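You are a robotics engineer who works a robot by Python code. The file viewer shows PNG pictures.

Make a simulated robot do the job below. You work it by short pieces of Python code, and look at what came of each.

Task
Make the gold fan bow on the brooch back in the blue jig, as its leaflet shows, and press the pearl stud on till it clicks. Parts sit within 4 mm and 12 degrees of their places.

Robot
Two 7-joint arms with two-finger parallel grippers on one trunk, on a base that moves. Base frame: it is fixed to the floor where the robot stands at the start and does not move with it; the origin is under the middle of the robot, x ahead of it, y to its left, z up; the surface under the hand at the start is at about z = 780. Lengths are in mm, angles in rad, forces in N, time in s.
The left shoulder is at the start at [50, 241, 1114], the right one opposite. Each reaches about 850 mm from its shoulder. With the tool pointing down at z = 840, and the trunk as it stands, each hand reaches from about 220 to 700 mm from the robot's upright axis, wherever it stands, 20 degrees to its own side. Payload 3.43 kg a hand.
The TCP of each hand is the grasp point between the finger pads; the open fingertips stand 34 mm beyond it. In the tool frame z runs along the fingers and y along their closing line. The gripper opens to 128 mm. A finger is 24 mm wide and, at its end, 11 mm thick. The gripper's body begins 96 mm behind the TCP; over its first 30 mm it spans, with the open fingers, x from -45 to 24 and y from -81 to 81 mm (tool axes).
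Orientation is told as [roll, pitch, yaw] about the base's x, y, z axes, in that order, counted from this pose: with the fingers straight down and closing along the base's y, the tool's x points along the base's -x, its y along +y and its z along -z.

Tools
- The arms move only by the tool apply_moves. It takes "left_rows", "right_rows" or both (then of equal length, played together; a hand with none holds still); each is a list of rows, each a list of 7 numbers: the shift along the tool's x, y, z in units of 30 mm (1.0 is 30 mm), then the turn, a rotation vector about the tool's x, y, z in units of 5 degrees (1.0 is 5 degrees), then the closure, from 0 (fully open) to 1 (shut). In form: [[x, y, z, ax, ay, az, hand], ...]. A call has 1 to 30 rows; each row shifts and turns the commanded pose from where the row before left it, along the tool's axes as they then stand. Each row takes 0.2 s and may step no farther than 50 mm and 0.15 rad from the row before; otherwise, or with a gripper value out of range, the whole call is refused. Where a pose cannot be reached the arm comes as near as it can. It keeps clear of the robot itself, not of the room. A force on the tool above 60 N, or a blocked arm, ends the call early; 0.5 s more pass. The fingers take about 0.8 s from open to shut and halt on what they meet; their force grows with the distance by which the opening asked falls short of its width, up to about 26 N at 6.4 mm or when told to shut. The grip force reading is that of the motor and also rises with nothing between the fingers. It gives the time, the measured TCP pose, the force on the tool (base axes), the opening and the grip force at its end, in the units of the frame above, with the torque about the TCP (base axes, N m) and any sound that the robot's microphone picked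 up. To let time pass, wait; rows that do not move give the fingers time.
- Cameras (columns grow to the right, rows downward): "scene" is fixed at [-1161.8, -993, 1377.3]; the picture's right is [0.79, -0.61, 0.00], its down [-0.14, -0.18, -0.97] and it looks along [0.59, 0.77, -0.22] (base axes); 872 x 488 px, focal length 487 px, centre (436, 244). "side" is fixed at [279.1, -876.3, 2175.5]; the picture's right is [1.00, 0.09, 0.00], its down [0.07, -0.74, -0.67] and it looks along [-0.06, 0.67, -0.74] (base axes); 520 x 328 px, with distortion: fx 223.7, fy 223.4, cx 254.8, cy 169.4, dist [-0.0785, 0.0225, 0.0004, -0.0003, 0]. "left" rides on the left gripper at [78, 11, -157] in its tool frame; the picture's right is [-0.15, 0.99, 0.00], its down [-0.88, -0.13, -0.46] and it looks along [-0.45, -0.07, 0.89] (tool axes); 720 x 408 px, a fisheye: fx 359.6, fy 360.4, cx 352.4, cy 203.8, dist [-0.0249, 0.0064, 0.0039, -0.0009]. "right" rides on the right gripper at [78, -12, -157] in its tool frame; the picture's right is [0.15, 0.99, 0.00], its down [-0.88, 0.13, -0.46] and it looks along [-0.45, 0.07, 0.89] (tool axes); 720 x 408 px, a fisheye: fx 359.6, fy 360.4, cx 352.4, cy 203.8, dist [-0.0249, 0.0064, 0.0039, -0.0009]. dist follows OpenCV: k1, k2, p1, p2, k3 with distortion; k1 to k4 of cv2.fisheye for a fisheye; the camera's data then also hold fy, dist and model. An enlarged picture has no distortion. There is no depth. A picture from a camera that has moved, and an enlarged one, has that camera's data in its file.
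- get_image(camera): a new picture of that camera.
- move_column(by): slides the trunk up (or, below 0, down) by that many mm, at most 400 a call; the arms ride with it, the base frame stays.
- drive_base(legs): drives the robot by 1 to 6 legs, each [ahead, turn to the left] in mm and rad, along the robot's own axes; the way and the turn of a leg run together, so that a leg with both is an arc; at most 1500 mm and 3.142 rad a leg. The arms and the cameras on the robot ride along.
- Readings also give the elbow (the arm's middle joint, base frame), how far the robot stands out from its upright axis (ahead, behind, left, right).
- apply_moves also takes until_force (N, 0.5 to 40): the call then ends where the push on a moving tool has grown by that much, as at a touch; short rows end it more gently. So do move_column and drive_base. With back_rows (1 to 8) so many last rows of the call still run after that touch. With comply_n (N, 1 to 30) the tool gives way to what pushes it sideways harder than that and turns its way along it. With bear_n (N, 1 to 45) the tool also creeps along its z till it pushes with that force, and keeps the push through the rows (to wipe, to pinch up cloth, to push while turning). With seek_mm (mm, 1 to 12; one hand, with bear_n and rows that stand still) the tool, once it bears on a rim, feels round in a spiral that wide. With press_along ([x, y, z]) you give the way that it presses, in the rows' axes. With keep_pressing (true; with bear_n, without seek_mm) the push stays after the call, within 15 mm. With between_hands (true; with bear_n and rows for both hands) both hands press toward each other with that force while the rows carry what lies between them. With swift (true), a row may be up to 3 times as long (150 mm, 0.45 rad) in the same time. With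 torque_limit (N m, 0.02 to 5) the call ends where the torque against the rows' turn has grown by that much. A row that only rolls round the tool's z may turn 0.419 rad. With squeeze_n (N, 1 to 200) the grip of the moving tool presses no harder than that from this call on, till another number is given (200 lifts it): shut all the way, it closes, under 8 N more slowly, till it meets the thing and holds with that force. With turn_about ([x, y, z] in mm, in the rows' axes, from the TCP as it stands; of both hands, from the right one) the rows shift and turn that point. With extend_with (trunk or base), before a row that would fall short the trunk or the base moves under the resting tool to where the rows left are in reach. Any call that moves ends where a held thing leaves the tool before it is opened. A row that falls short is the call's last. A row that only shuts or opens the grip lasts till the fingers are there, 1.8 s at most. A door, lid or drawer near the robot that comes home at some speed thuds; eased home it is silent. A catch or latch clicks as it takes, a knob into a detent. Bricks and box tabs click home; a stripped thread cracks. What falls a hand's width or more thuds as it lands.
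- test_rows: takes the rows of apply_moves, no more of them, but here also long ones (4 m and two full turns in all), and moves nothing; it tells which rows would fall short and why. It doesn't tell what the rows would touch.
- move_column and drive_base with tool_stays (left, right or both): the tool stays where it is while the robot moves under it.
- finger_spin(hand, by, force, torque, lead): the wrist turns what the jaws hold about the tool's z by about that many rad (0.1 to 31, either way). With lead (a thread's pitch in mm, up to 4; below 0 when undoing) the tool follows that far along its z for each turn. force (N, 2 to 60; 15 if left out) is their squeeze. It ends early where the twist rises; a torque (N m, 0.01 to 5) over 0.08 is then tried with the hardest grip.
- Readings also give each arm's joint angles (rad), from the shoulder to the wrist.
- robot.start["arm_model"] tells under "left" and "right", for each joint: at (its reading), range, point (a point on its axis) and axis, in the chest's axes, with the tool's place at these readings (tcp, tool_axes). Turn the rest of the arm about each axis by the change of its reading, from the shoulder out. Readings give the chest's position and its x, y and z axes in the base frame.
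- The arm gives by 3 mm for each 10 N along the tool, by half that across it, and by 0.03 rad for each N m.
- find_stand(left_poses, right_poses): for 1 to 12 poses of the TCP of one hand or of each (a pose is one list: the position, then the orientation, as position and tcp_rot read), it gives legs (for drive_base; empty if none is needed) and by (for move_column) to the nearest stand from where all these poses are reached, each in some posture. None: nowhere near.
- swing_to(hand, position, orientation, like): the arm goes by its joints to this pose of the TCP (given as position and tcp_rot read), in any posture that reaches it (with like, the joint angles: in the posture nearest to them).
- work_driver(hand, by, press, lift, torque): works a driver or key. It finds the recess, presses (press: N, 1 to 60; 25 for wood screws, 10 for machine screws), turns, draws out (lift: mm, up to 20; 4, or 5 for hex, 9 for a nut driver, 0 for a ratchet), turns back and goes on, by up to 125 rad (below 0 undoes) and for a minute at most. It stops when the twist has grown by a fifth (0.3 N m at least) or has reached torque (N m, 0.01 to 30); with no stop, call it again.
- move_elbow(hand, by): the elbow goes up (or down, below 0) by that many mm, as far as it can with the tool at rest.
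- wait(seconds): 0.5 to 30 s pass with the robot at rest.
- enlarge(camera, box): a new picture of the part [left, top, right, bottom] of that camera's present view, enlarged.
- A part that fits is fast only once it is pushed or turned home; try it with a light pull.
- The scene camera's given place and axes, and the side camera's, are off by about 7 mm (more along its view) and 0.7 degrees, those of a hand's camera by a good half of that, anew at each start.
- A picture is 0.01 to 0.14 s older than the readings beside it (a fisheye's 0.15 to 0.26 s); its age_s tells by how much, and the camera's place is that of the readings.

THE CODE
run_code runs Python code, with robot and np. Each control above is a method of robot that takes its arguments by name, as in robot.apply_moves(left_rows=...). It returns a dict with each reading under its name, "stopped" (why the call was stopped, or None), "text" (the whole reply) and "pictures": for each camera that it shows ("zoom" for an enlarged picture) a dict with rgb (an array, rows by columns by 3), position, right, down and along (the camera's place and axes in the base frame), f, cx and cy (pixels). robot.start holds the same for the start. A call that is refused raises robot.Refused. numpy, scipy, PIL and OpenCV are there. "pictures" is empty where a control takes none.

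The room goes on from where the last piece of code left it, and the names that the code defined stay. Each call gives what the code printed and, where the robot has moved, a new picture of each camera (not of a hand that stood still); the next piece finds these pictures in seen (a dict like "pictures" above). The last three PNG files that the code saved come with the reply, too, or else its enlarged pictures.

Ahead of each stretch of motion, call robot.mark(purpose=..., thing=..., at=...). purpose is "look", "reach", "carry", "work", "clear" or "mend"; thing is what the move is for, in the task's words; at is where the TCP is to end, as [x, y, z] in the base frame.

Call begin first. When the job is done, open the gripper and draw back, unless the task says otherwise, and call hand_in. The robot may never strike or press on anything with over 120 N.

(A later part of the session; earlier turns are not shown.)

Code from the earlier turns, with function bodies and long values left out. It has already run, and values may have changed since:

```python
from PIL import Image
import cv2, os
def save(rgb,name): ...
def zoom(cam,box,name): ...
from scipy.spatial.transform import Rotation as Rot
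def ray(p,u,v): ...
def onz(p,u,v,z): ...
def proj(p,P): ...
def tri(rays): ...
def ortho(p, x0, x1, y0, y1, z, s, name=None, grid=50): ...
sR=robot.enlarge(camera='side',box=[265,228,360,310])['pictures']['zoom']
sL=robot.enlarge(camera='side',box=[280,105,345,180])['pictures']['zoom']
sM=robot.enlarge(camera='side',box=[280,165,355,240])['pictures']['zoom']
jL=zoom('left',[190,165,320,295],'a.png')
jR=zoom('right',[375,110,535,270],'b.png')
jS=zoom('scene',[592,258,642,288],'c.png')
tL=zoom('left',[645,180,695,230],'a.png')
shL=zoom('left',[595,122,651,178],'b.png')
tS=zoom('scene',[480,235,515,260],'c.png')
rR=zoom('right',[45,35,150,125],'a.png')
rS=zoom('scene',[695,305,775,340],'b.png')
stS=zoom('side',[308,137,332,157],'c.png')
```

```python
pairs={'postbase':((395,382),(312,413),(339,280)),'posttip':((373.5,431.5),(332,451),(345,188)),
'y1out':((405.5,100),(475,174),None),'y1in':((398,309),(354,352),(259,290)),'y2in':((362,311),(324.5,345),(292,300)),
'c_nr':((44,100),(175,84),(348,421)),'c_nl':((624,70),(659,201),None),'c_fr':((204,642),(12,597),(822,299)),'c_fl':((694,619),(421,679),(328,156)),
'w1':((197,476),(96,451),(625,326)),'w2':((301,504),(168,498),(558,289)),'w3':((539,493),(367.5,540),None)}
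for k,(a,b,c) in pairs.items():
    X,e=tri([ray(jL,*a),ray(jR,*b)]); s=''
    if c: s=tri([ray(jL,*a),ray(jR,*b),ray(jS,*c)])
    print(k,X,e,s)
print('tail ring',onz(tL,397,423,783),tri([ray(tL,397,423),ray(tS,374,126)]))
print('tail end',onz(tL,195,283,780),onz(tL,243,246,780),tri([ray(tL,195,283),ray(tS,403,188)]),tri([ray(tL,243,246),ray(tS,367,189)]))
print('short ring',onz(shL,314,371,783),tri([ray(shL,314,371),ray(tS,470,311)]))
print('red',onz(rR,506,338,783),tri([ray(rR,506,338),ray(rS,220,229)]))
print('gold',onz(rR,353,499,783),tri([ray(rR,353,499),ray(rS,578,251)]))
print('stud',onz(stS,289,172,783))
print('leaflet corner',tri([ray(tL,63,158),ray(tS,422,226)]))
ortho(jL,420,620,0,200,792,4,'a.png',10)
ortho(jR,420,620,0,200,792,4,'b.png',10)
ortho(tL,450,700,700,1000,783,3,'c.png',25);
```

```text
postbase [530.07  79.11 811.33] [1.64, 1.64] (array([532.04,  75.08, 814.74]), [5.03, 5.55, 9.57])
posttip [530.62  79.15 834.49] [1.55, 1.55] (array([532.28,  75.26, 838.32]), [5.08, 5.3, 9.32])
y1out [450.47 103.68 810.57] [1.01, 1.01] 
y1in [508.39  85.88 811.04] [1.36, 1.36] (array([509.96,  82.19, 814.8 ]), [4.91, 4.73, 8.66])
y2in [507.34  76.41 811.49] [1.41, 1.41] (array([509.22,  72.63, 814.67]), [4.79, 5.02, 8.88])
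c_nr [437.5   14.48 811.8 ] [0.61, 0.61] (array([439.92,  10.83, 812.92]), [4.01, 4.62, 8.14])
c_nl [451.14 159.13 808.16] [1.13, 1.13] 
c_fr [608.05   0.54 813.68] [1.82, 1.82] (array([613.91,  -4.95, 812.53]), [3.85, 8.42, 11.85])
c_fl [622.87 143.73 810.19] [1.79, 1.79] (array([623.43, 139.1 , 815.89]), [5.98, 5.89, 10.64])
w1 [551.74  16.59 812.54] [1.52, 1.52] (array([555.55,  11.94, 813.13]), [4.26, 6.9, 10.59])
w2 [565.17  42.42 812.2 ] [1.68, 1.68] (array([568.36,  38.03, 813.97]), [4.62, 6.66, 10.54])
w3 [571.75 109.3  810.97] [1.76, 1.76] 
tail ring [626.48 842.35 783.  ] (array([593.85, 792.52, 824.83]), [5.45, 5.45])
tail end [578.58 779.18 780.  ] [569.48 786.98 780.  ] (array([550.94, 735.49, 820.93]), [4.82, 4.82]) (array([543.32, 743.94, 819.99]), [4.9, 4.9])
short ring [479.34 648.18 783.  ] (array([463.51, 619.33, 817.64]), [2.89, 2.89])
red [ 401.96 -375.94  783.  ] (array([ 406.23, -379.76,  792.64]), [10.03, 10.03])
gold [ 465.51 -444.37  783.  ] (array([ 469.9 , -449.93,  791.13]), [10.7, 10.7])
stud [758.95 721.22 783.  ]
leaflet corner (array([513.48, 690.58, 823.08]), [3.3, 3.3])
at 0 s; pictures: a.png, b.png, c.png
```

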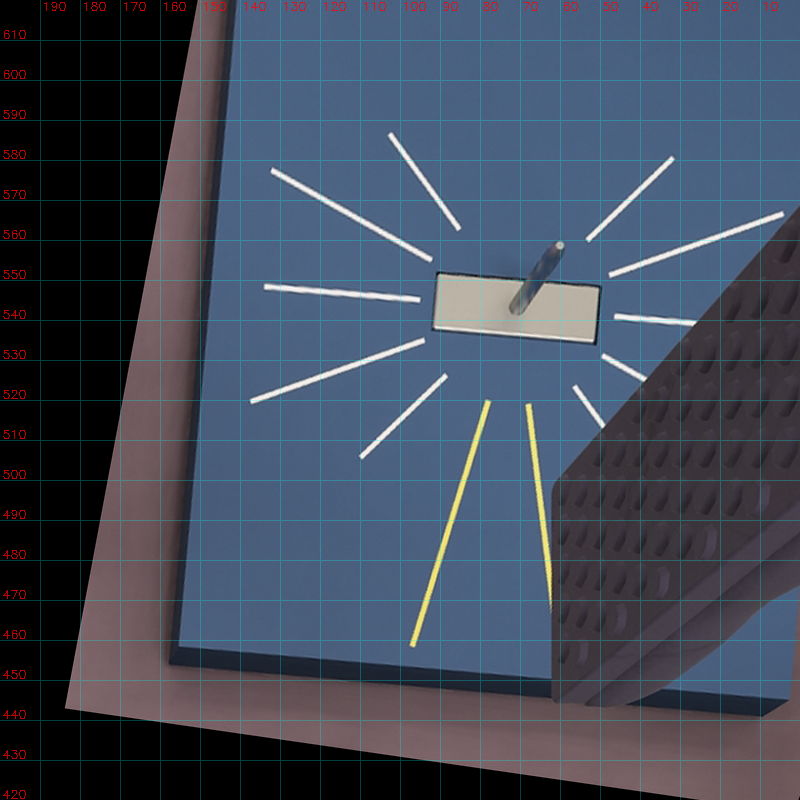

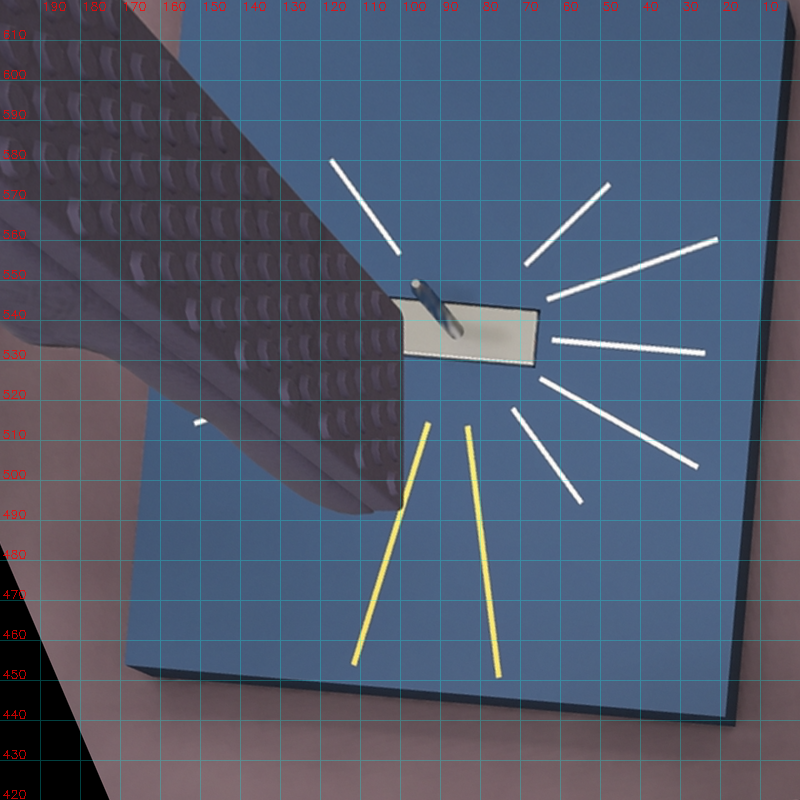

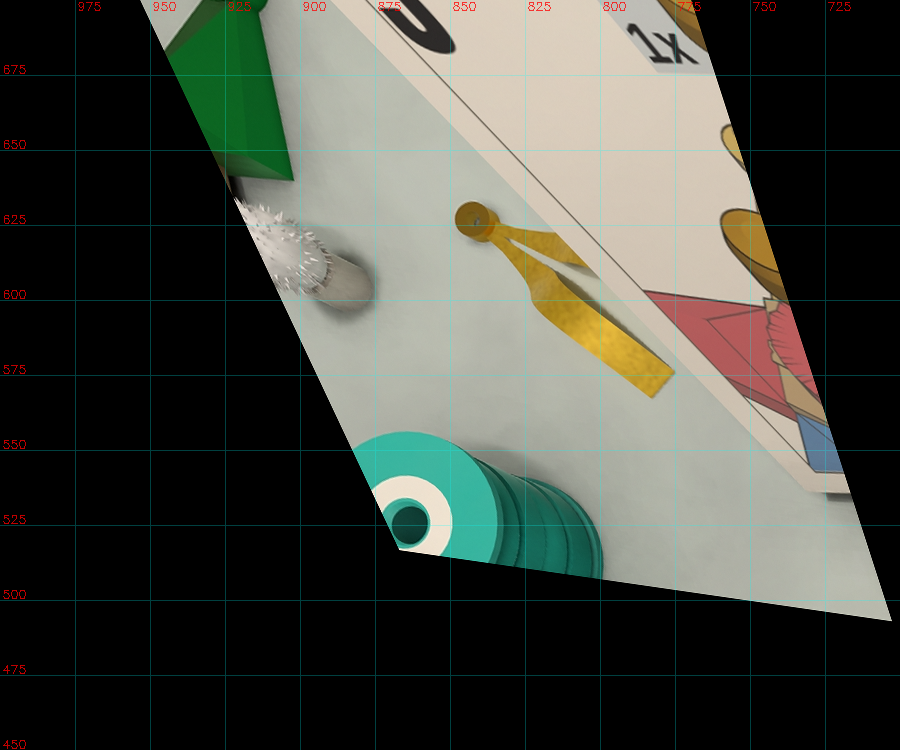

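```python
fL1=zoom('left',[150,150,290,290],'a.png')
fL2=zoom('left',[420,115,560,255],'b.png')
fS=zoom('side',[268,135,300,178],'c.png')
def Rof(rpy): return Rot.from_euler('xyz',rpy).as_matrix()@np.diag([-1,1,-1.])
st=robot.start
for h in ('left','right'):
    P=np.array(st[h+'_position']);R=Rof(st[h+'_tcp_rot']);p=st['pictures'][h]
    print(h,R.T@(p['position']-P),R.T@p['right'],R.T@p['down'],R.T@p['along'])
P=np.array(st['left_position']);R=Rof(st['left_tcp_rot'])
for p,s,n in ((fL1,-1,'a.png'),(fL2,1,'b.png')):
    im=p['rgb'].copy()
    pts=np.array([[12,64*s,-30],[12,64*s,34],[-12,64*s,34],[-12,64*s,-30]])
    uv=proj(p,P+pts@R.T); print(uv)
    cv2.polylines(im,[uv.astype(np.int32)],False,(0,255,0),1); save(im,n)
print(st['arm_model'])
```

```text
a.png (720, 720, 3) 1510.3
b.png (720, 720, 3) 1486.7
c.png (327, 520, 3) 1695.0
left [  76.66   12.25 -157.55] [-0.15  0.99  0.  ] [-0.88 -0.13 -0.45] [-0.45 -0.07  0.89]
right [  78.39  -10.32 -157.41] [0.15 0.99 0.  ] [-0.88  0.13 -0.46] [-0.45  0.07  0.89]
[[314.03 369.73]
 [501.96 130.25]
 [550.56 285.85]
 [392.86 564.99]]
[[367.18 372.06]
 [179.16 175.3 ]
 [180.16 341.78]
 [355.04 587.71]]
{'left': {'at': [2.03226, 0.94981, -1.51023, 1.97449, 2.00242, -1.85406, 1.09764], 'range': [[-1.15192, 2.96706], [-0.40143, 2.56563], [-2.56563, 2.56563], [0.03491, 2.51327], [-2.86234, 2.86234], [-2.00713, 2.00713], [-3.00197, 3.00197]], 'point': [[50.0, 176.7, 0.0], [50.0, 241.1, 0.0], [98.5, 316.8, 24.1], [225.5, 481.7, 88.6], [282.7, 410.1, 123.6], [372.3, 236.0, 180.8], [372.3, 235.9, 125.8]], 'axis': [[0.0, -1.0, 0.0], [-0.4452, 0.0, 0.8954], [-0.521, -0.8133, -0.259], [0.4885, -0.0352, -0.8719], [-0.4391, 0.8535, -0.2805], [-0.8892, -0.4574, 0.0001], [-0.0003, 0.001, 1.0]], 'slides': [False, False, False, False, False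, False, False], 'tcp': [372.4, 235.8, -55.2], 'tool_axes': [[-1.0, -0.002, -0.0003], [-0.002, 1.0, -0.001], [0.0003, -0.001, -1.0]]}, 'right': {'at': [1.7949, 0.35465, -1.36275, 1.59663, -1.34513, 1.84499, -1.84656], 'range': [[-1.15192, 2.96706], [-0.40143, 2.56563], [-2.56563, 2.56563], [0.03491, 2.51327], [-2.86234, 2.86234], [-2.00713, 2.00713], [-3.00197, 3.00197]], 'point': [[50.0, -176.8, 0.0], [50.0, -241.2, 0.0], [135.0, -273.4, 19.4], [339.1, -330.4, 70.2], [382.7, -248.0, 100.5], [436.1, -59.1, 155.9], [436.1, -59.0, 100.9]], 'axis': [[0.0, -1.0, 0.0], [0.2223, 0.0, -0.975], [0.9143, -0.3473, 0.2085], [-0.2874, -0.1936, 0.938], [0.2617, 0.9262, 0.2714], [-0.9623, 0.2719, -0.0002], [0.0004, 0.0006, -1.0]], 'slides': [False, False, False, False, False, False, False], 'tcp': [436.2, -58.9, -80.1], 'tool_axes': [[-1.0, -0.0003, -0.0004], [-0.0003, 1.0, 0.0006], [0.0004, 0.0006, -1.0]]}}
at 0 s; pictures: c.png, a.png, b.png
```

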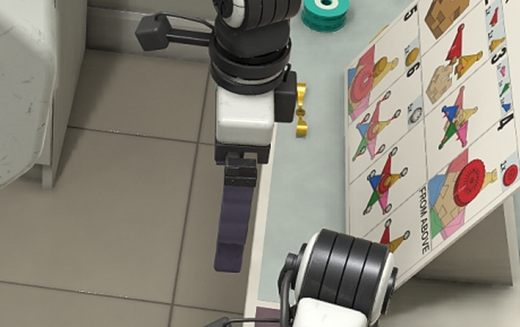

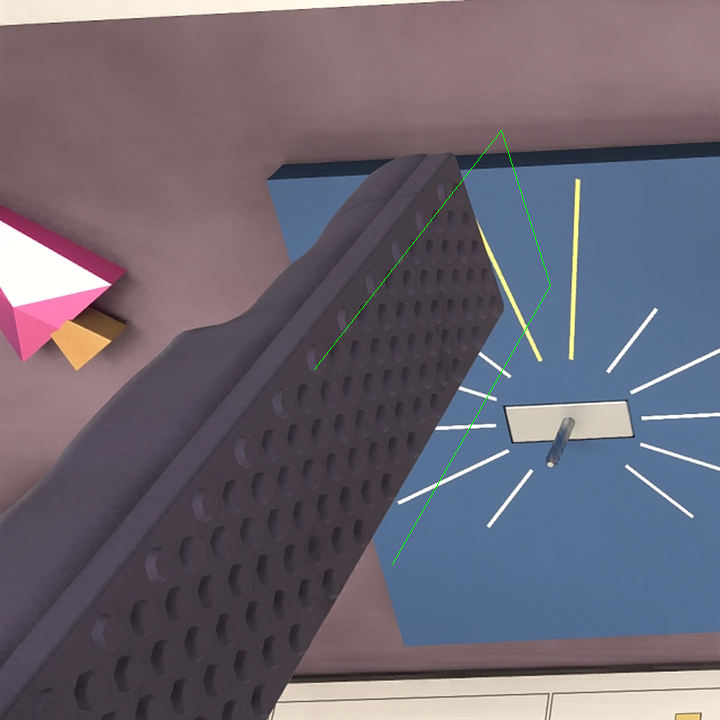

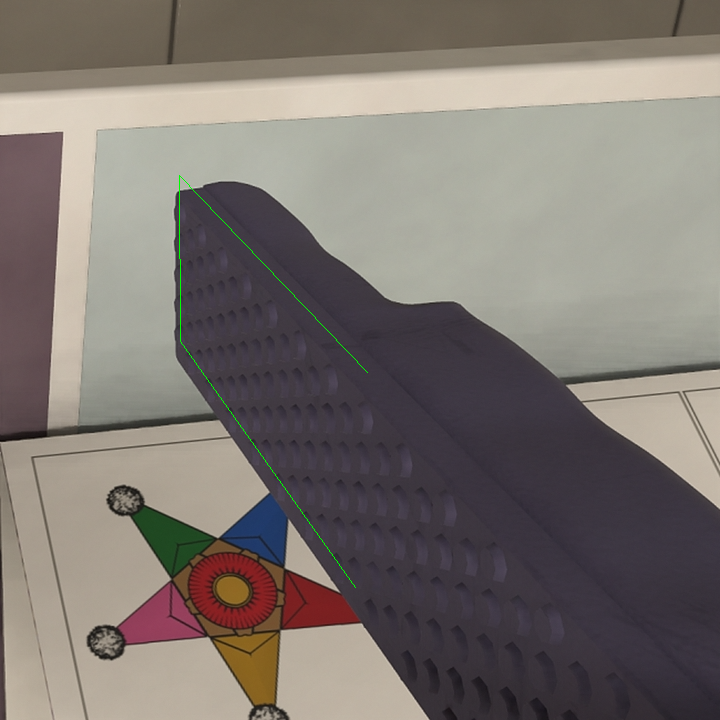

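```python
def big(p,name,k=2):
    im=Image.fromarray(p['rgb']); im=im.resize((im.width*k,im.height*k),Image.LANCZOS); im.save(name)
s1=robot.enlarge(camera='side',box=[288,188,318,214])['pictures']['zoom'];big(s1,'a.png')
s2=robot.enlarge(camera='side',box=[195,160,300,275])['pictures']['zoom'];big(s2,'b.png')
s3=zoom('scene',[430,230,680,488],'c.png')
```

```text
c.png (488, 872, 3) 920.4
at 0 s; pictures: a.png, b.png, c.png
```

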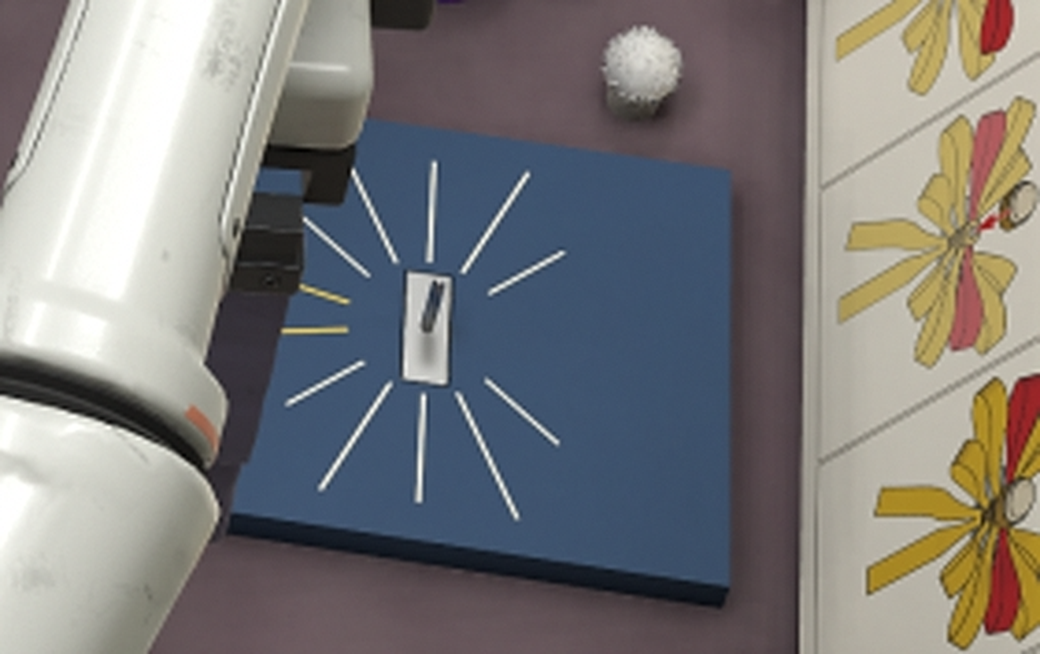

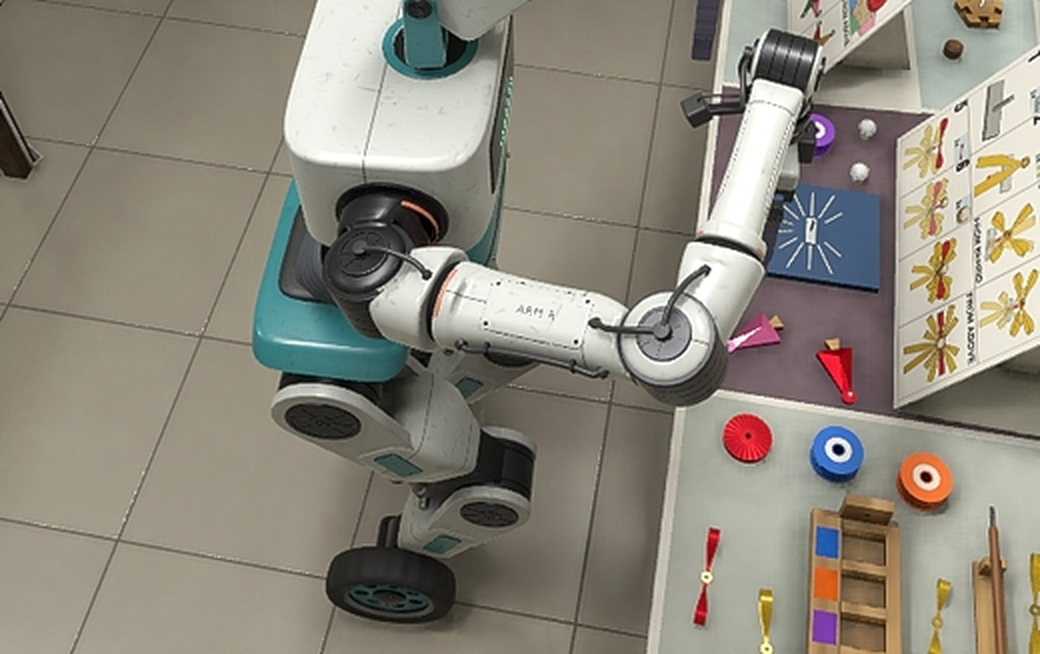

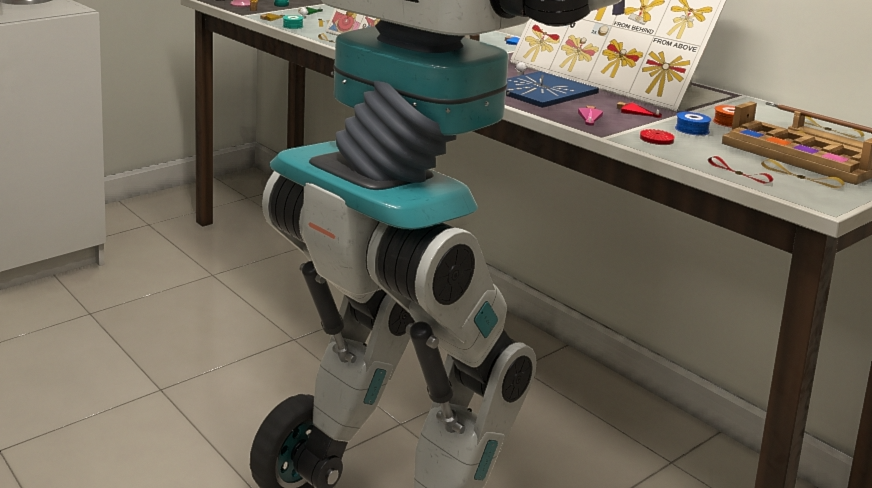

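```python
l1=zoom('left',[610,290,720,400],'a.png')
l2=zoom('right',[570,190,720,408],'b.png')
l3=zoom('left',[400,180,560,340],'c.png')
```

```text
a.png (720, 720, 3) 391.0
b.png (720, 720, 3) 326.1
c.png (720, 720, 3) 1270.0
at 0 s; pictures: a.png, b.png, c.png
```

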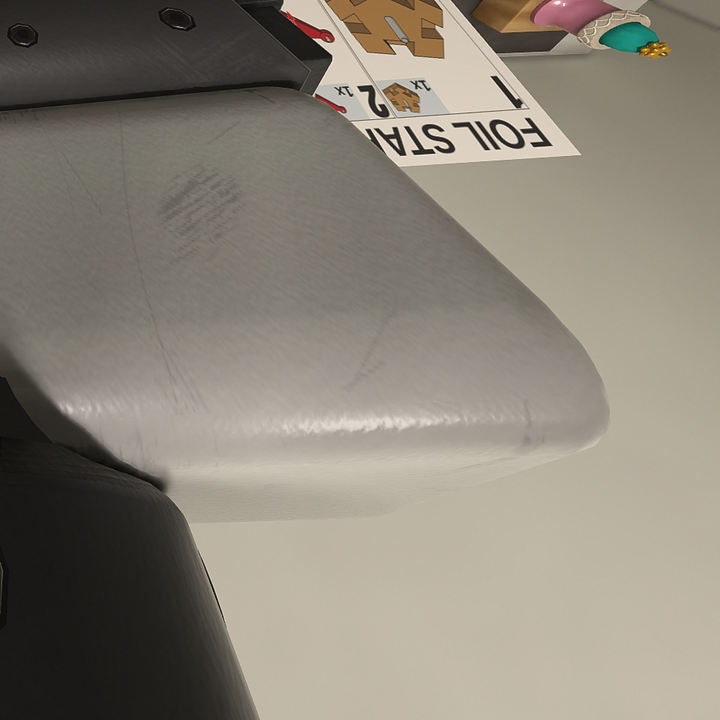

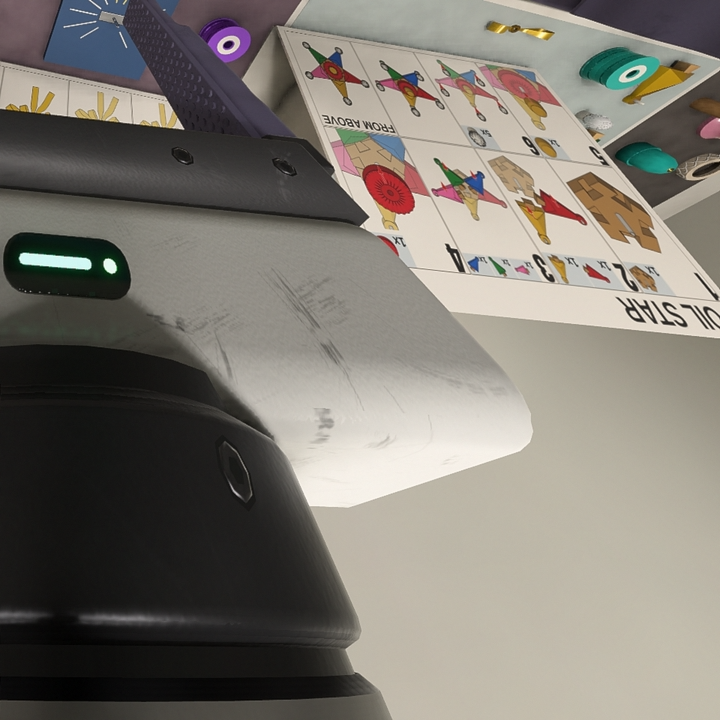

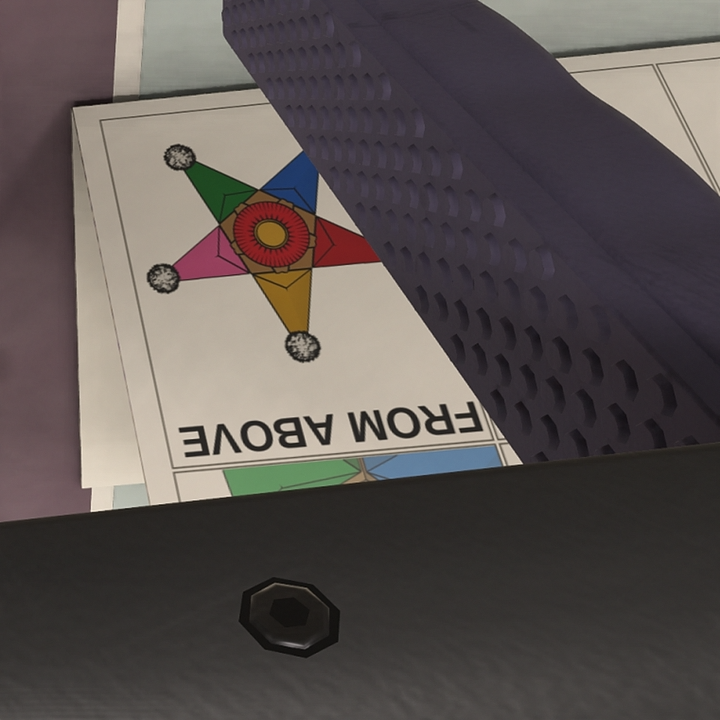

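```python
from scipy.optimize import least_squares
scA=robot.enlarge(camera='scene',box=[590,200,730,300])['pictures']['zoom']
scR=robot.enlarge(camera='scene',box=[680,270,845,350])['pictures']['zoom']
scL=robot.enlarge(camera='scene',box=[415,205,535,265])['pictures']['zoom']
lE=robot.enlarge(camera='left',box=[580,120,720,300])['pictures']['zoom']
rE=robot.enlarge(camera='right',box=[30,20,260,150])['pictures']['zoom']
h2=lambda u,v:(u/2,v/2)
obs={}
for k,(a,b,c) in pairs.items():
    obs[k]=[('L',jL,a),('R',jR,b)]+([('C',jS,c)] if c else [])
for k,uv in {'postbase':(428,327),'posttip':(438,284),'y1in':(349,301),'y2in':(348,330),'c_fr':(727,586),'c_fl':(731,171),'w1':(517,519),'w2':(559,443),'w3':(565,252)}.items(): obs[k].append(('S',s1,h2(*uv)))
obs['tail']=[('L',tL,(397,423)),('C',tS,(374,126))]
obs['shortL']=[('L',shL,(314,371)),('C',tS,(470,311)),('S',sL,h2(316,401)),('R',l2,(515,29))]
obs['red']=[('R',rR,(506,338)),('C',rS,(220,229)),('S',sR,h2(266.5,261.5))]
obs['gold1']=[('R',rR,(353,499)),('C',rS,(578,251)),('S',sR,h2(346.5,357.5))]
obs['gold2']=[('C',scR,(435,180)),('S',sR,h2(705.5,306))]
obs['shortR']=[('R',rE,(421,686)),('S',sR,h2(574.5,322))]
obs['lf_bl']=[('L',tL,(63,158)),('C',tS,(422,226)),('R',l2,(531,66)),('S',sL,h2(364,343))]
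obs['lf_br']=[('L',l3,(72,107)),('R',l2,(277,26))]
obs['lf_tl']=[('L',l1,(581,154)),('S',sL,h2(554,159))]
obs['teal']=[('L',lE,(483,224)),('C',tS,(148,109)),('S',sL,h2(345,268)),('R',l2,(634,72))]
obs['disc']=[('R',rE,(641,474)),('S',sR,h2(322,73))]
obs['tab_nr']=[('R',rE,(61,197)),('C',scR,(459,428)),('S',sR,h2(191,476))]
obs['g_tr']=[('C',scA,(700,79)),('S',sM,proj(sM,[875,-2,780])[0])]
obs['g_br']=[('C',scA,(545,431)),('S',sM,proj(sM,[612,-148,780])[0])]
obs['rodtip']=[('C',scR,(261,110)),('S',sR,h2(648,168))]
obs['rack_hole']=[('C',scR,(572,245)),('S',sR,h2(479,453))]
names=list(obs); cams='LRCS'
def corr(p,c):
    q=dict(p); R=Rot.from_rotvec(c[3:]).as_matrix()
    q['position']=np.array(p['position'])+c[:3]
    for k in('right','down','along'): q[k]=R@np.array(p[k])
    return q
X0=np.array([tri([ray(p,*uv) for _,p,uv in obs[k]])[0] for k in names])
jig=['postbase','y1out','y1in','y2in','c_nr','c_nl','c_fr','c_fl','w1','w2','w3']; rings=['tail','shortL','red','gold1','gold2','shortR']
def res(x):
    C=x[:24].reshape(4,6); X=x[26:].reshape(-1,3); r=[]
    for i,k in enumerate(names):
        for c,p,uv in obs[k]:
            r+=list((proj(corr(p,C[cams.index(c)]),X[i])[0]-uv)/1.0)
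        if k in jig: r.append((X[i,2]-x[24])/0.3)
        if k in rings: r.append((X[i,2]-x[25]-3)/0.3)
        if k=='tab_nr': r.append((X[i,2]-x[25])/0.3)
    for j,s in enumerate([0.55,0.55,1,1]): r+=list(C[j,:3]/(5*s))+list(C[j,3:]/(0.008*s))
    return np.array(r)
so=least_squares(res,np.r_[np.zeros(24),811,798,X0.ravel()],loss='soft_l1',x_scale='jac')
CC=so.x[:24].reshape(4,6); print(CC[:,:3],np.degrees(CC[:,3:]),so.x[24:26],np.abs(so.fun).max())
W={k:so.x[26:].reshape(-1,3)[i] for i,k in enumerate(names)}
for k in W: print(k,W[k])
zt=so.x[25]
print('stud',onz(corr(stS,CC[3]),289,172,zt+2))
print('lf_tr',onz(corr(sL,CC[3]),*h2(593,455),W['lf_tl'][2]))
print('g_tl',onz(corr(sL,CC[3]),*h2(787,527),W['g_tr'][2]))
print('foot',onz(corr(l3,CC[0]),82,488,zt))
```

```text
[[-1.93  3.01 -5.36]
 [ 0.66 -2.56  0.86]
 [ 8.36  4.95  1.79]
 [-1.22 -6.83  5.45]] [[ 0.46 -0.1   0.2 ]
 [-0.15 -0.02 -0.11]
 [-0.54  0.49  0.38]
 [-0.14 -0.34 -0.54]] [793.84 781.02] 4.286687259730456
postbase [537.83  81.54 793.91]
posttip [537.89  81.68 818.11]
y1out [454.74 107.1  794.  ]
y1in [514.94  88.74 793.92]
y2in [514.11  78.83 793.92]
c_nr [441.71  14.87 793.69]
c_nl [454.85 164.04 793.64]
c_fr [620.27  -0.44 793.8 ]
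c_fl [633.48 148.22 793.71]
w1 [560.86  16.66 793.81]
w2 [574.57  43.57 793.98]
w3 [580.76 112.78 793.88]
tail [622.39 848.4  784.09]
shortL [475.56 652.64 783.96]
red [ 402.11 -380.    784.02]
gold1 [ 465.78 -448.96  784.05]
gold2 [ 756.18 -383.86  784.01]
shortR [ 648.62 -404.51  783.96]
lf_bl [531.42 733.33 786.39]
lf_br [517.33 312.45 788.26]
lf_tl [ 680.97  728.23 1046.02]
teal [507.6  834.41 808.92]
disc [ 449.34 -216.46  793.94]
tab_nr [ 345.39 -543.07  781.03]
g_tr [ 776.32 -177.95 1046.21]
g_br [ 625.56 -163.67  787.16]
rodtip [ 716.31 -286.99  815.8 ]
rack_hole [ 556.4  -520.52  827.56]
stud [782.54 711.63 783.02]
lf_tr [ 670.91  307.78 1046.02]
g_tl [ 819.08  237.14 1046.21]
foot [713.43 307.61 781.02]
at 0 s; pictures: 040_zoom.png, 041_zoom.png, 042_zoom.png
```

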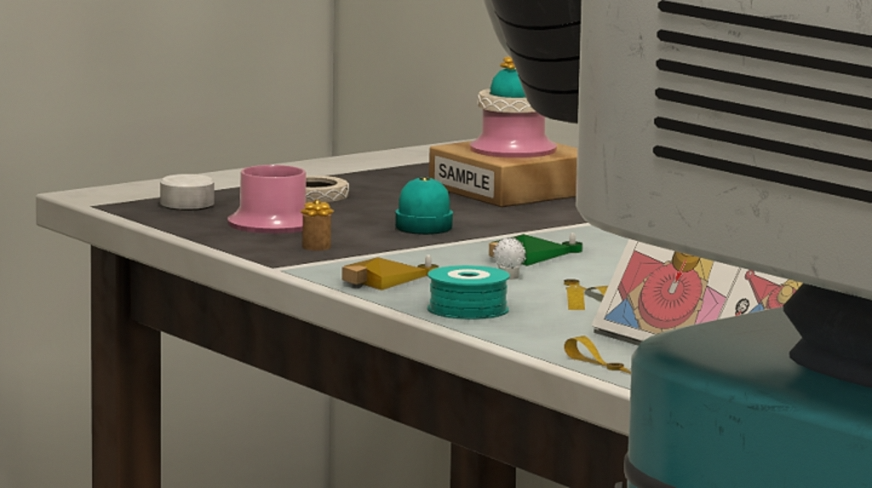

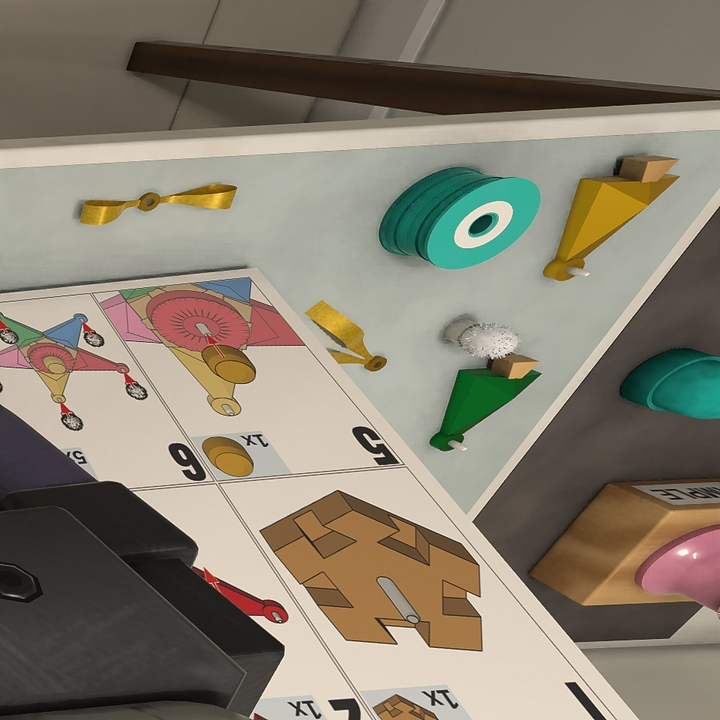

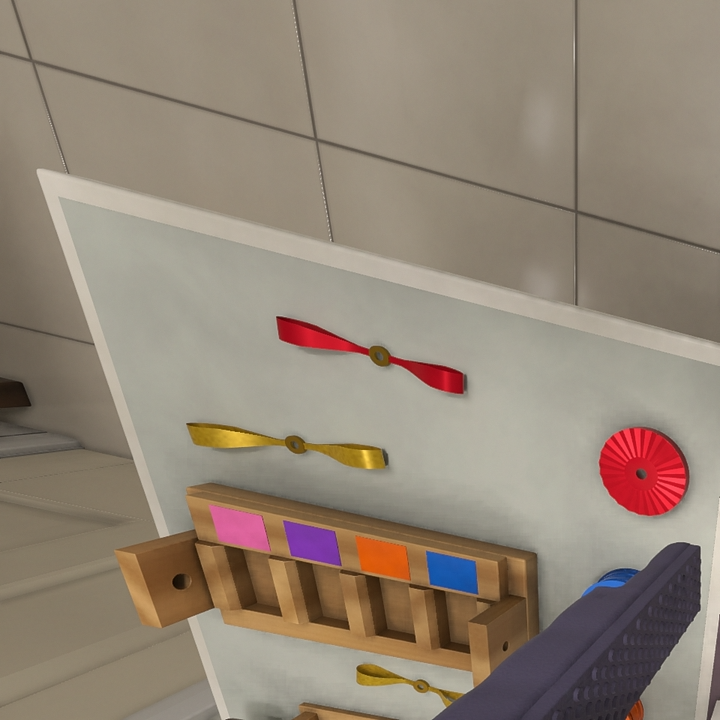

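```python
def planeview(p,O,ex,ey,w,h,s,name):
    jj,ii=np.meshgrid(np.arange(int(w*s)),np.arange(int(h*s)))
    P=O+np.outer(jj.ravel()/s,ex)+np.outer(ii.ravel()/s,ey)
    uv=proj(p,P).astype(np.float32)
    im=cv2.remap(p['rgb'],uv[:,0].reshape(jj.shape),uv[:,1].reshape(jj.shape),cv2.INTER_CUBIC); save(im,name); return im
ey=W['g_br']-W['g_tr']; print(np.linalg.norm(ey)); ey/=np.linalg.norm(ey)
ex=np.array([-np.sin(np.radians(5.3)),-np.cos(np.radians(5.3)),0])
p=corr(robot.enlarge(camera='scene',box=[640,245,700,290])['pictures']['zoom'],CC[2])
planeview(p,W['g_br']-ex*215-ey*145,ex,ey,215,145,5,'a.png')
p=corr(robot.enlarge(camera='scene',box=[645,213,715,253])['pictures']['zoom'],CC[2])
planeview(p,W['g_br']-ex*215-ey*280,ex,ey,215,145,5,'b.png')
p=corr(robot.enlarge(camera='side',box=[305,250,347,282])['pictures']['zoom'],CC[3])
ortho(p,570,830,-540,-270,783,3.5,'c.png',25);
```

```text
300.0633104480335
at 0 s; pictures: a.png, b.png, c.png
```

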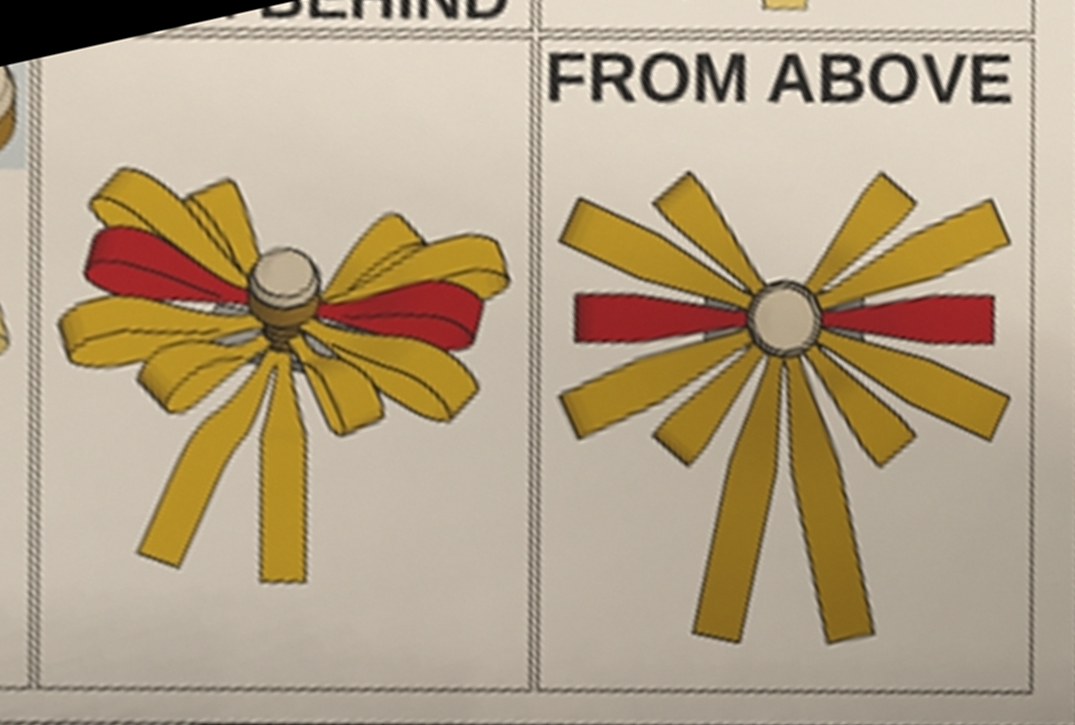

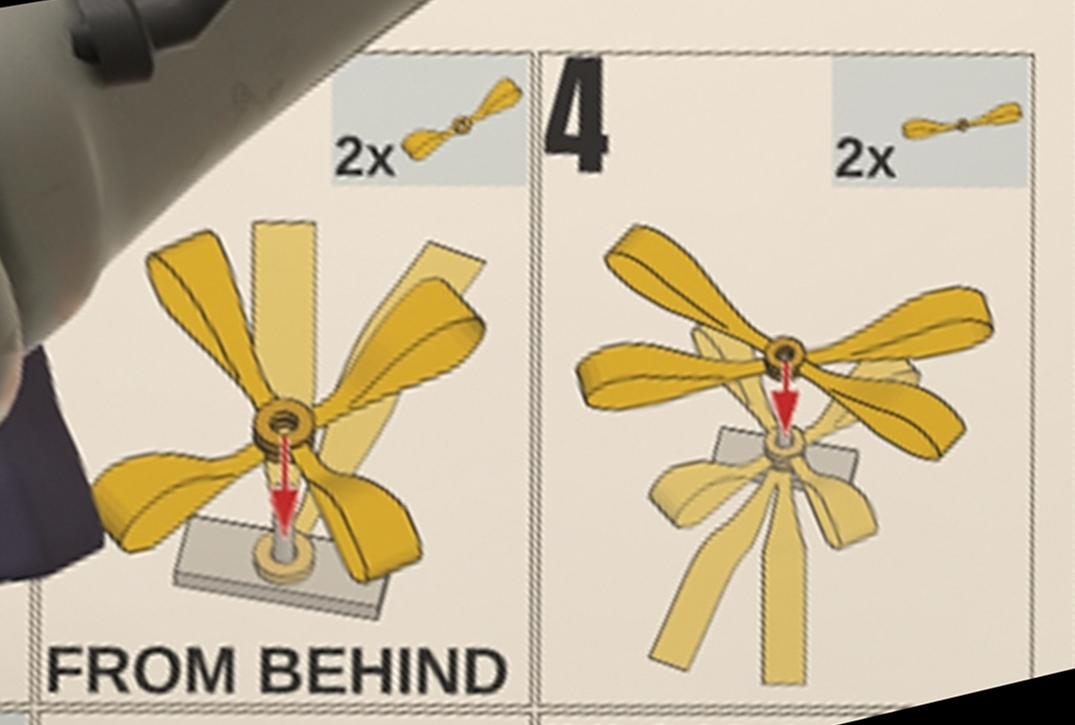

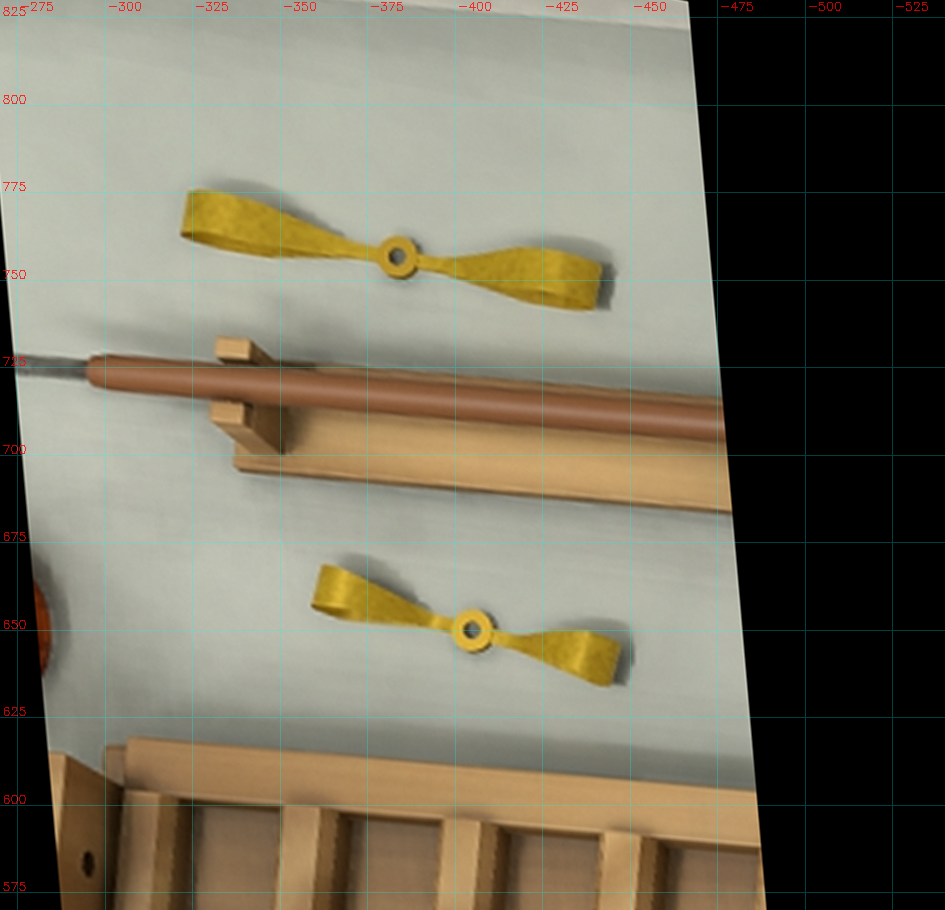

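```python
p=corr(s2,CC[3]); q=corr(s3,CC[2])
print('chest front',onz(p,*h2(490,160),1185),onz(p,*h2(505,30),1185))
print('waist front',onz(p,*h2(502,230),930), 'pelvis',tri([ray(p,*h2(402,370)),ray(q,476,208)]),'knee',tri([ray(p,*h2(488,513)),ray(q,517,378)]),'hip',tri([ray(p,*h2(323,420)),ray(q,455,273)]))
o,d=ray(q,503,120); print('waist low front', o+d*(-140-o[1])/d[1])
def pose(P,yaw): return [float(P[0]),float(P[1]),float(P[2]),0,0,float(np.radians(yaw))]
T=lambda k,z=816:[W[k][0],W[k][1],z]
W['stud']=np.array([782.5,711.6,783])
r=robot.find_stand(left_poses=[pose(T('tail'),61),pose(T('postbase',840),-5),pose(T('shortL'),-90),pose(T('postbase',840),-46)]);print(r['text'])
r=robot.find_stand(left_poses=[pose(T('tail'),61),pose(T('postbase',840),-5),pose(T('shortL'),-90),pose(T('stud',822),-90)]);print(r['text'])
r=robot.find_stand(left_poses=[pose(T('tail'),61),pose(T('postbase',840),-5),pose(T('shortL'),-90)],right_poses=[pose(T('gold2'),-100),pose(T('red'),-98),pose(T('postbase',840),-144)]);print(r['text'])
r=robot.test_rows(left_rows=[[-3,3,5,0,0,0,0.5]]);print(r)
```

```text
chest front [ 148.28 -133.81 1185.  ] [ 142.74   44.83 1185.  ]
waist front [142.34 -45.08 930.  ] pelvis (array([  21.65, -143.3 ,  741.48]), [2.71, 2.71]) knee (array([ 122.61, -181.29,  406.32]), [1.34, 1.34]) hip (array([ -79.28, -187.32,  677.08]), [1.59, 1.59])
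waist low front [  85.49 -140.    875.77]
legs: [[0.0, 0.785], [318.2, 0.0], [0.0, -1.047]]
by: 0.0
legs: [[0.0, 0.927], [375.0, 0.0], [0.0, -1.45]]
by: 100.0
legs: [[0.0, 0.588], [270.4, 0.0], [0.0, -0.588]]
by: 0.0
{'stopped': None, 'text': 'every row is in reach', 'every row is in reach': '', 'pictures': {}}
at 0 s; pictures: scene, side
```

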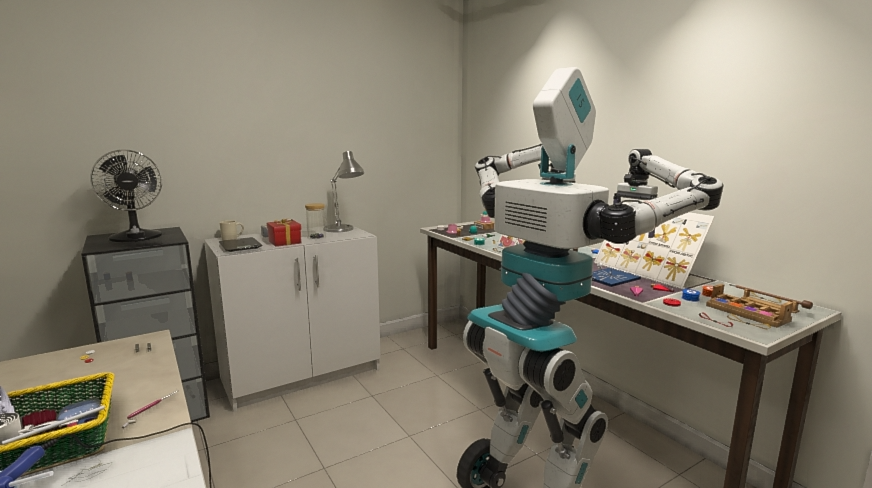

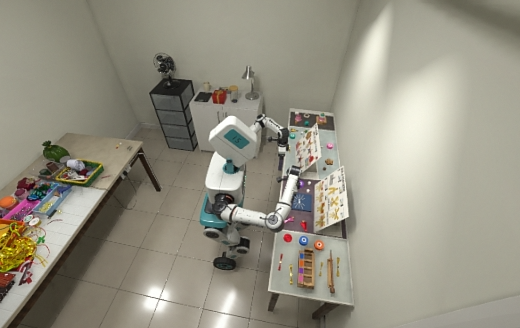

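```python
from scipy.interpolate import PchipInterpolator
S=dict(robot.start); LOG=[]
def upd(r):
    S.update({k:v for k,v in r.items() if k!='pictures'}); LOG.append(r); return r
def cur(h): return np.array(S[h+'_position'],float),Rof(S[h+'_tcp_rot'])
def Ry(yaw): return Rof([0,0,np.radians(yaw)])
GR={'left':0.,'right':0.}
clo=lambda w: float(np.clip(1-w/128,0,1))
def plan(h,wps,n=None,vmax=42,wmax=7.5,start=None,ramp=3):
    # wps: (x,y,z,yaw deg,opening or None); tool upright at every waypoint
    P,R=start if start is not None else cur(h)
    e=Rot.from_matrix(R@np.diag([-1,1,-1.])).as_euler('xyz'); y0=np.degrees(e[2])
    y0+=360*np.round((wps[0][3]-y0)/360)
    K=[[*P,y0,GR[h],e[0],e[1]]]
    for w in wps: K.append([*w[:4],K[-1][4] if w[4] is None else clo(w[4]),*(w[5:7] if len(w)>5 else (0,0))])
    K=np.array(K,float); d=np.diff(K,axis=0)
    c=np.maximum(np.maximum(np.linalg.norm(d[:,:3],axis=1)/vmax,np.abs(d[:,3])/wmax),1e-3)
    s=np.r_[0,np.cumsum(c)]; f=PchipInterpolator(s,K)
    ss=np.linspace(0,s[-1],600); D=np.diff(f(ss),axis=0)
    L=np.r_[0,np.cumsum(np.maximum(np.linalg.norm(D[:,:3],axis=1)/vmax,np.abs(D[:,3])/wmax)+1e-9)]
    prof=lambda n: np.minimum(1,np.minimum(np.arange(1,n+1),np.arange(n,0,-1))/ramp)
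    if n is None:
        n=2
        while prof(n).sum()<L[-1]: n+=1
    v=prof(n); Q=f(np.interp(np.cumsum(v)/v.sum()*L[-1],L,ss))
    rows=[]
    for q in Q:
        R2=Rof([q[5],q[6],np.radians(q[3])])
        rows.append([*(R.T@(q[:3]-P)/30),*(np.degrees(Rot.from_matrix(R.T@R2).as_rotvec())/5),float(np.clip(q[4],0,1))]); P=q[:3];R=R2
    return [[float(a) for a in r] for r in rows],Q
def show(h):
    print(h,'pos',S[h+'_position'],'rpy',np.degrees(S[h+'_tcp_rot']),'F',S[h+'_ft_force'],'open',S[h+'_opening'],'grip',S[h+'_grip_force'],'elbow',S[h+'_elbow'],'q',np.degrees(S[h+'_joint angles']).round(),'chest',S['chest position'],'stopped',S['stopped'])
def go(h,wps,kw={},**k):
    rows,Q=plan(h,wps,**k)
    r=upd(robot.apply_moves(**{h+'_rows':rows},**kw)); GR[h]=rows[-1][6]; show(h); return r
rr,_=plan('right',[(365,-265,1050,-60,60)]); lr,_=plan('left',[(335,340,1059,15,80)],n=len(rr))
print(len(rr),robot.test_rows(left_rows=lr,right_rows=rr)['text'])
robot.mark(purpose='reach',thing='gold tails',at=[622,848,816])
r=upd(robot.apply_moves(left_rows=lr,right_rows=rr)); GR['left']=lr[-1][6]; GR['right']=rr[-1][6]
print(r['text'])
```

```text
10 every row is in reach
t: 2.8
left_position: [335.5, 341.0, 1059.9]
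left_tcp_rot: [-0.004, -0.002, 0.262]
left_ft_force: [-0.7, -0.6, 0.3]
left_torque: [0.03, 0.02, 0.03]
left_opening: 79.0
left_grip_force: 0.1
left_joint angles: [2.061, 1.286, -1.484, 2.047, 1.976, -1.986, 1.115]
left_elbow: [143.7, 534.7, 1165.3]
right_position: [363.8, -265.6, 1049.2]
right_tcp_rot: [0.004, -0.002, -1.044]
right_ft_force: [0.1, 0.0, 0.0]
right_torque: [-0.01, 0.0, -0.01]
right_opening: 59.6
right_grip_force: 0.0
right_joint angles: [1.99, 1.052, -1.473, 2.019, -1.171, 1.883, -1.058]
right_elbow: [203.1, -501.0, 1183.6]
left joints allow a turn about the tool's z of: [4.014, -1.92]
right joints allow a turn about the tool's z of: [4.189, -1.92]
trunk travel left (down, up): [-285.0, 116.0]
robot x, y, heading: [-0.9, -0.6, 0.001]
stands out: [433.0, 280.0, 597.0, 564.0]
chest position: [0.6, -0.0, 1114.3]
chest axes: [[1.0, 0.0, 0.0], [0.0, 1.0, 0.0], [0.0, 0.0, 1.0]]
at 3 s; pictures: scene, right, left, side
```

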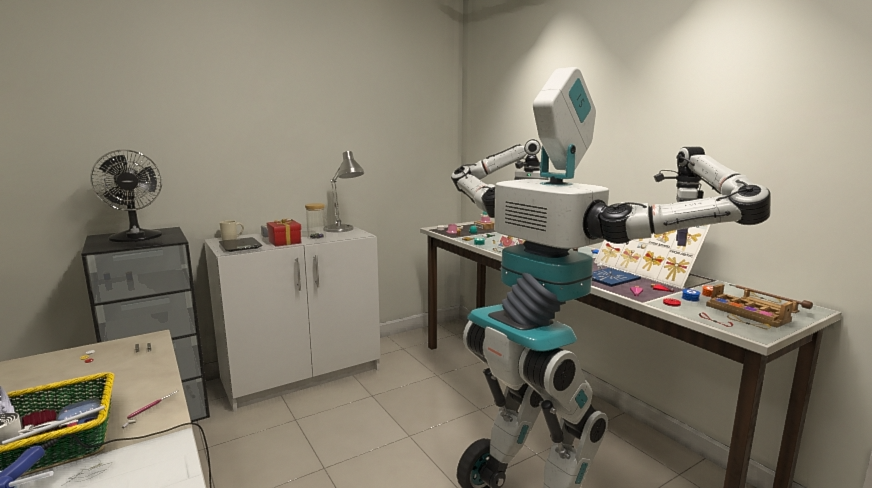

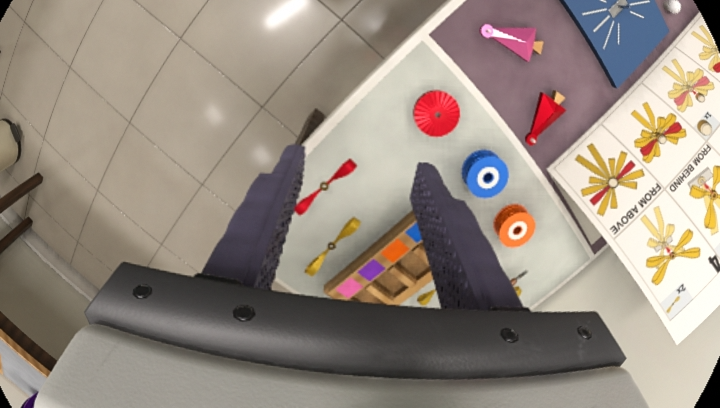

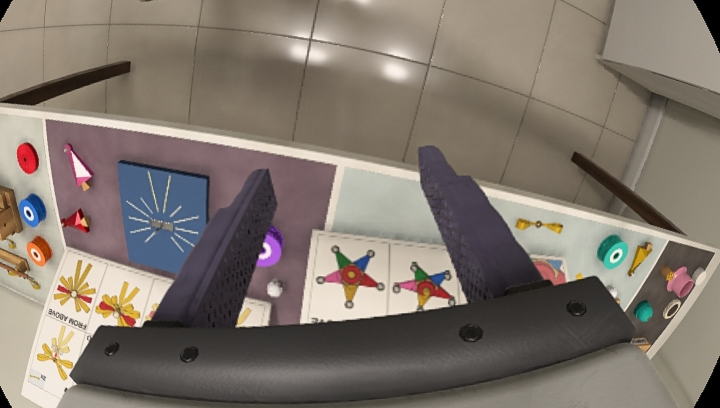

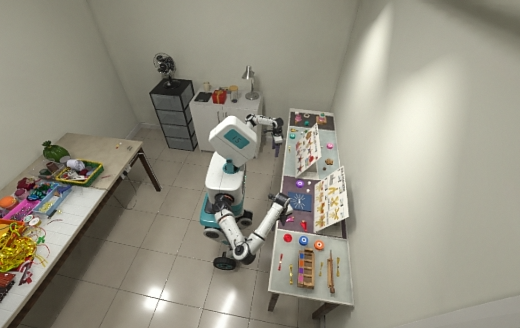

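```python
def camtool(h,p):
    P,R=cur(h); M=np.array([p['right'],p['down'],p['along']]).T
    return R.T@(p['position']-P),np.degrees(Rot.from_matrix(R.T@M).as_euler('xyz'))
for h in('left','right'):
    print(h,*camtool(h,seen[h]))
    P=np.array(st[h+'_position']);R=Rof(st[h+'_tcp_rot']);p=st['pictures'][h];M=np.array([p['right'],p['down'],p['along']]).T
    print('  start',R.T@(p['position']-P),np.degrees(Rot.from_matrix(R.T@M).as_euler('xyz')))
def look(cam,X,half=30,name=None):
    p0=robot.get_image(camera=cam)['pictures'][cam]
    u,v=proj(p0,X)[0] if len(X)==3 else X
    H,Wd=p0['rgb'].shape[:2]
    u=min(max(u,half),Wd-half); v=min(max(v,half),H-half)
    p=dict(robot.enlarge(camera=cam,box=[int(round(u-half)),int(round(v-half)),int(round(u+half)),int(round(v+half))])['pictures']['zoom'])
    p['base']={k:v for k,v in p0.items() if k!='rgb'}; p['cam']=cam; p['id']=len(LOG)
    if cam in('left','right'): p['pose']=cur(cam); p['open']=S[cam+'_opening']
    if name: save(p['rgb'],name)
    return p
for p,h in ((jL,'left'),(tL,'left'),(shL,'left'),(lE,'left'),(l1,'left'),(l3,'left'),(fL1,'left'),(fL2,'left'),(jR,'right'),(rR,'right'),(rE,'right'),(l2,'right')):
    p['base']={k:v for k,v in st['pictures'][h].items() if k!='rgb'};p['cam']=h;p['id']=0;p['pose']=(np.array(st[h+'_position']),Rof(st[h+'_tcp_rot']));p['open']=128
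lf4=look('right',(668,250),40,'a.png')
jR1=look('right',(620,40),50,'b.png')
jL1=look('left',W['postbase'],60,'c.png')
```

```text
left [  78.49   11.29 -156.2 ] [-27.07   0.03  98.49]
  start [  76.66   12.25 -157.55] [-27.01  -0.14  98.37]
right [  77.47  -11.39 -157.5 ] [-27.06  -0.06  81.56]
  start [  78.39  -10.32 -157.41] [-27.11  -0.02  81.53]
at 3 s; pictures: a.png, b.png, c.png
```

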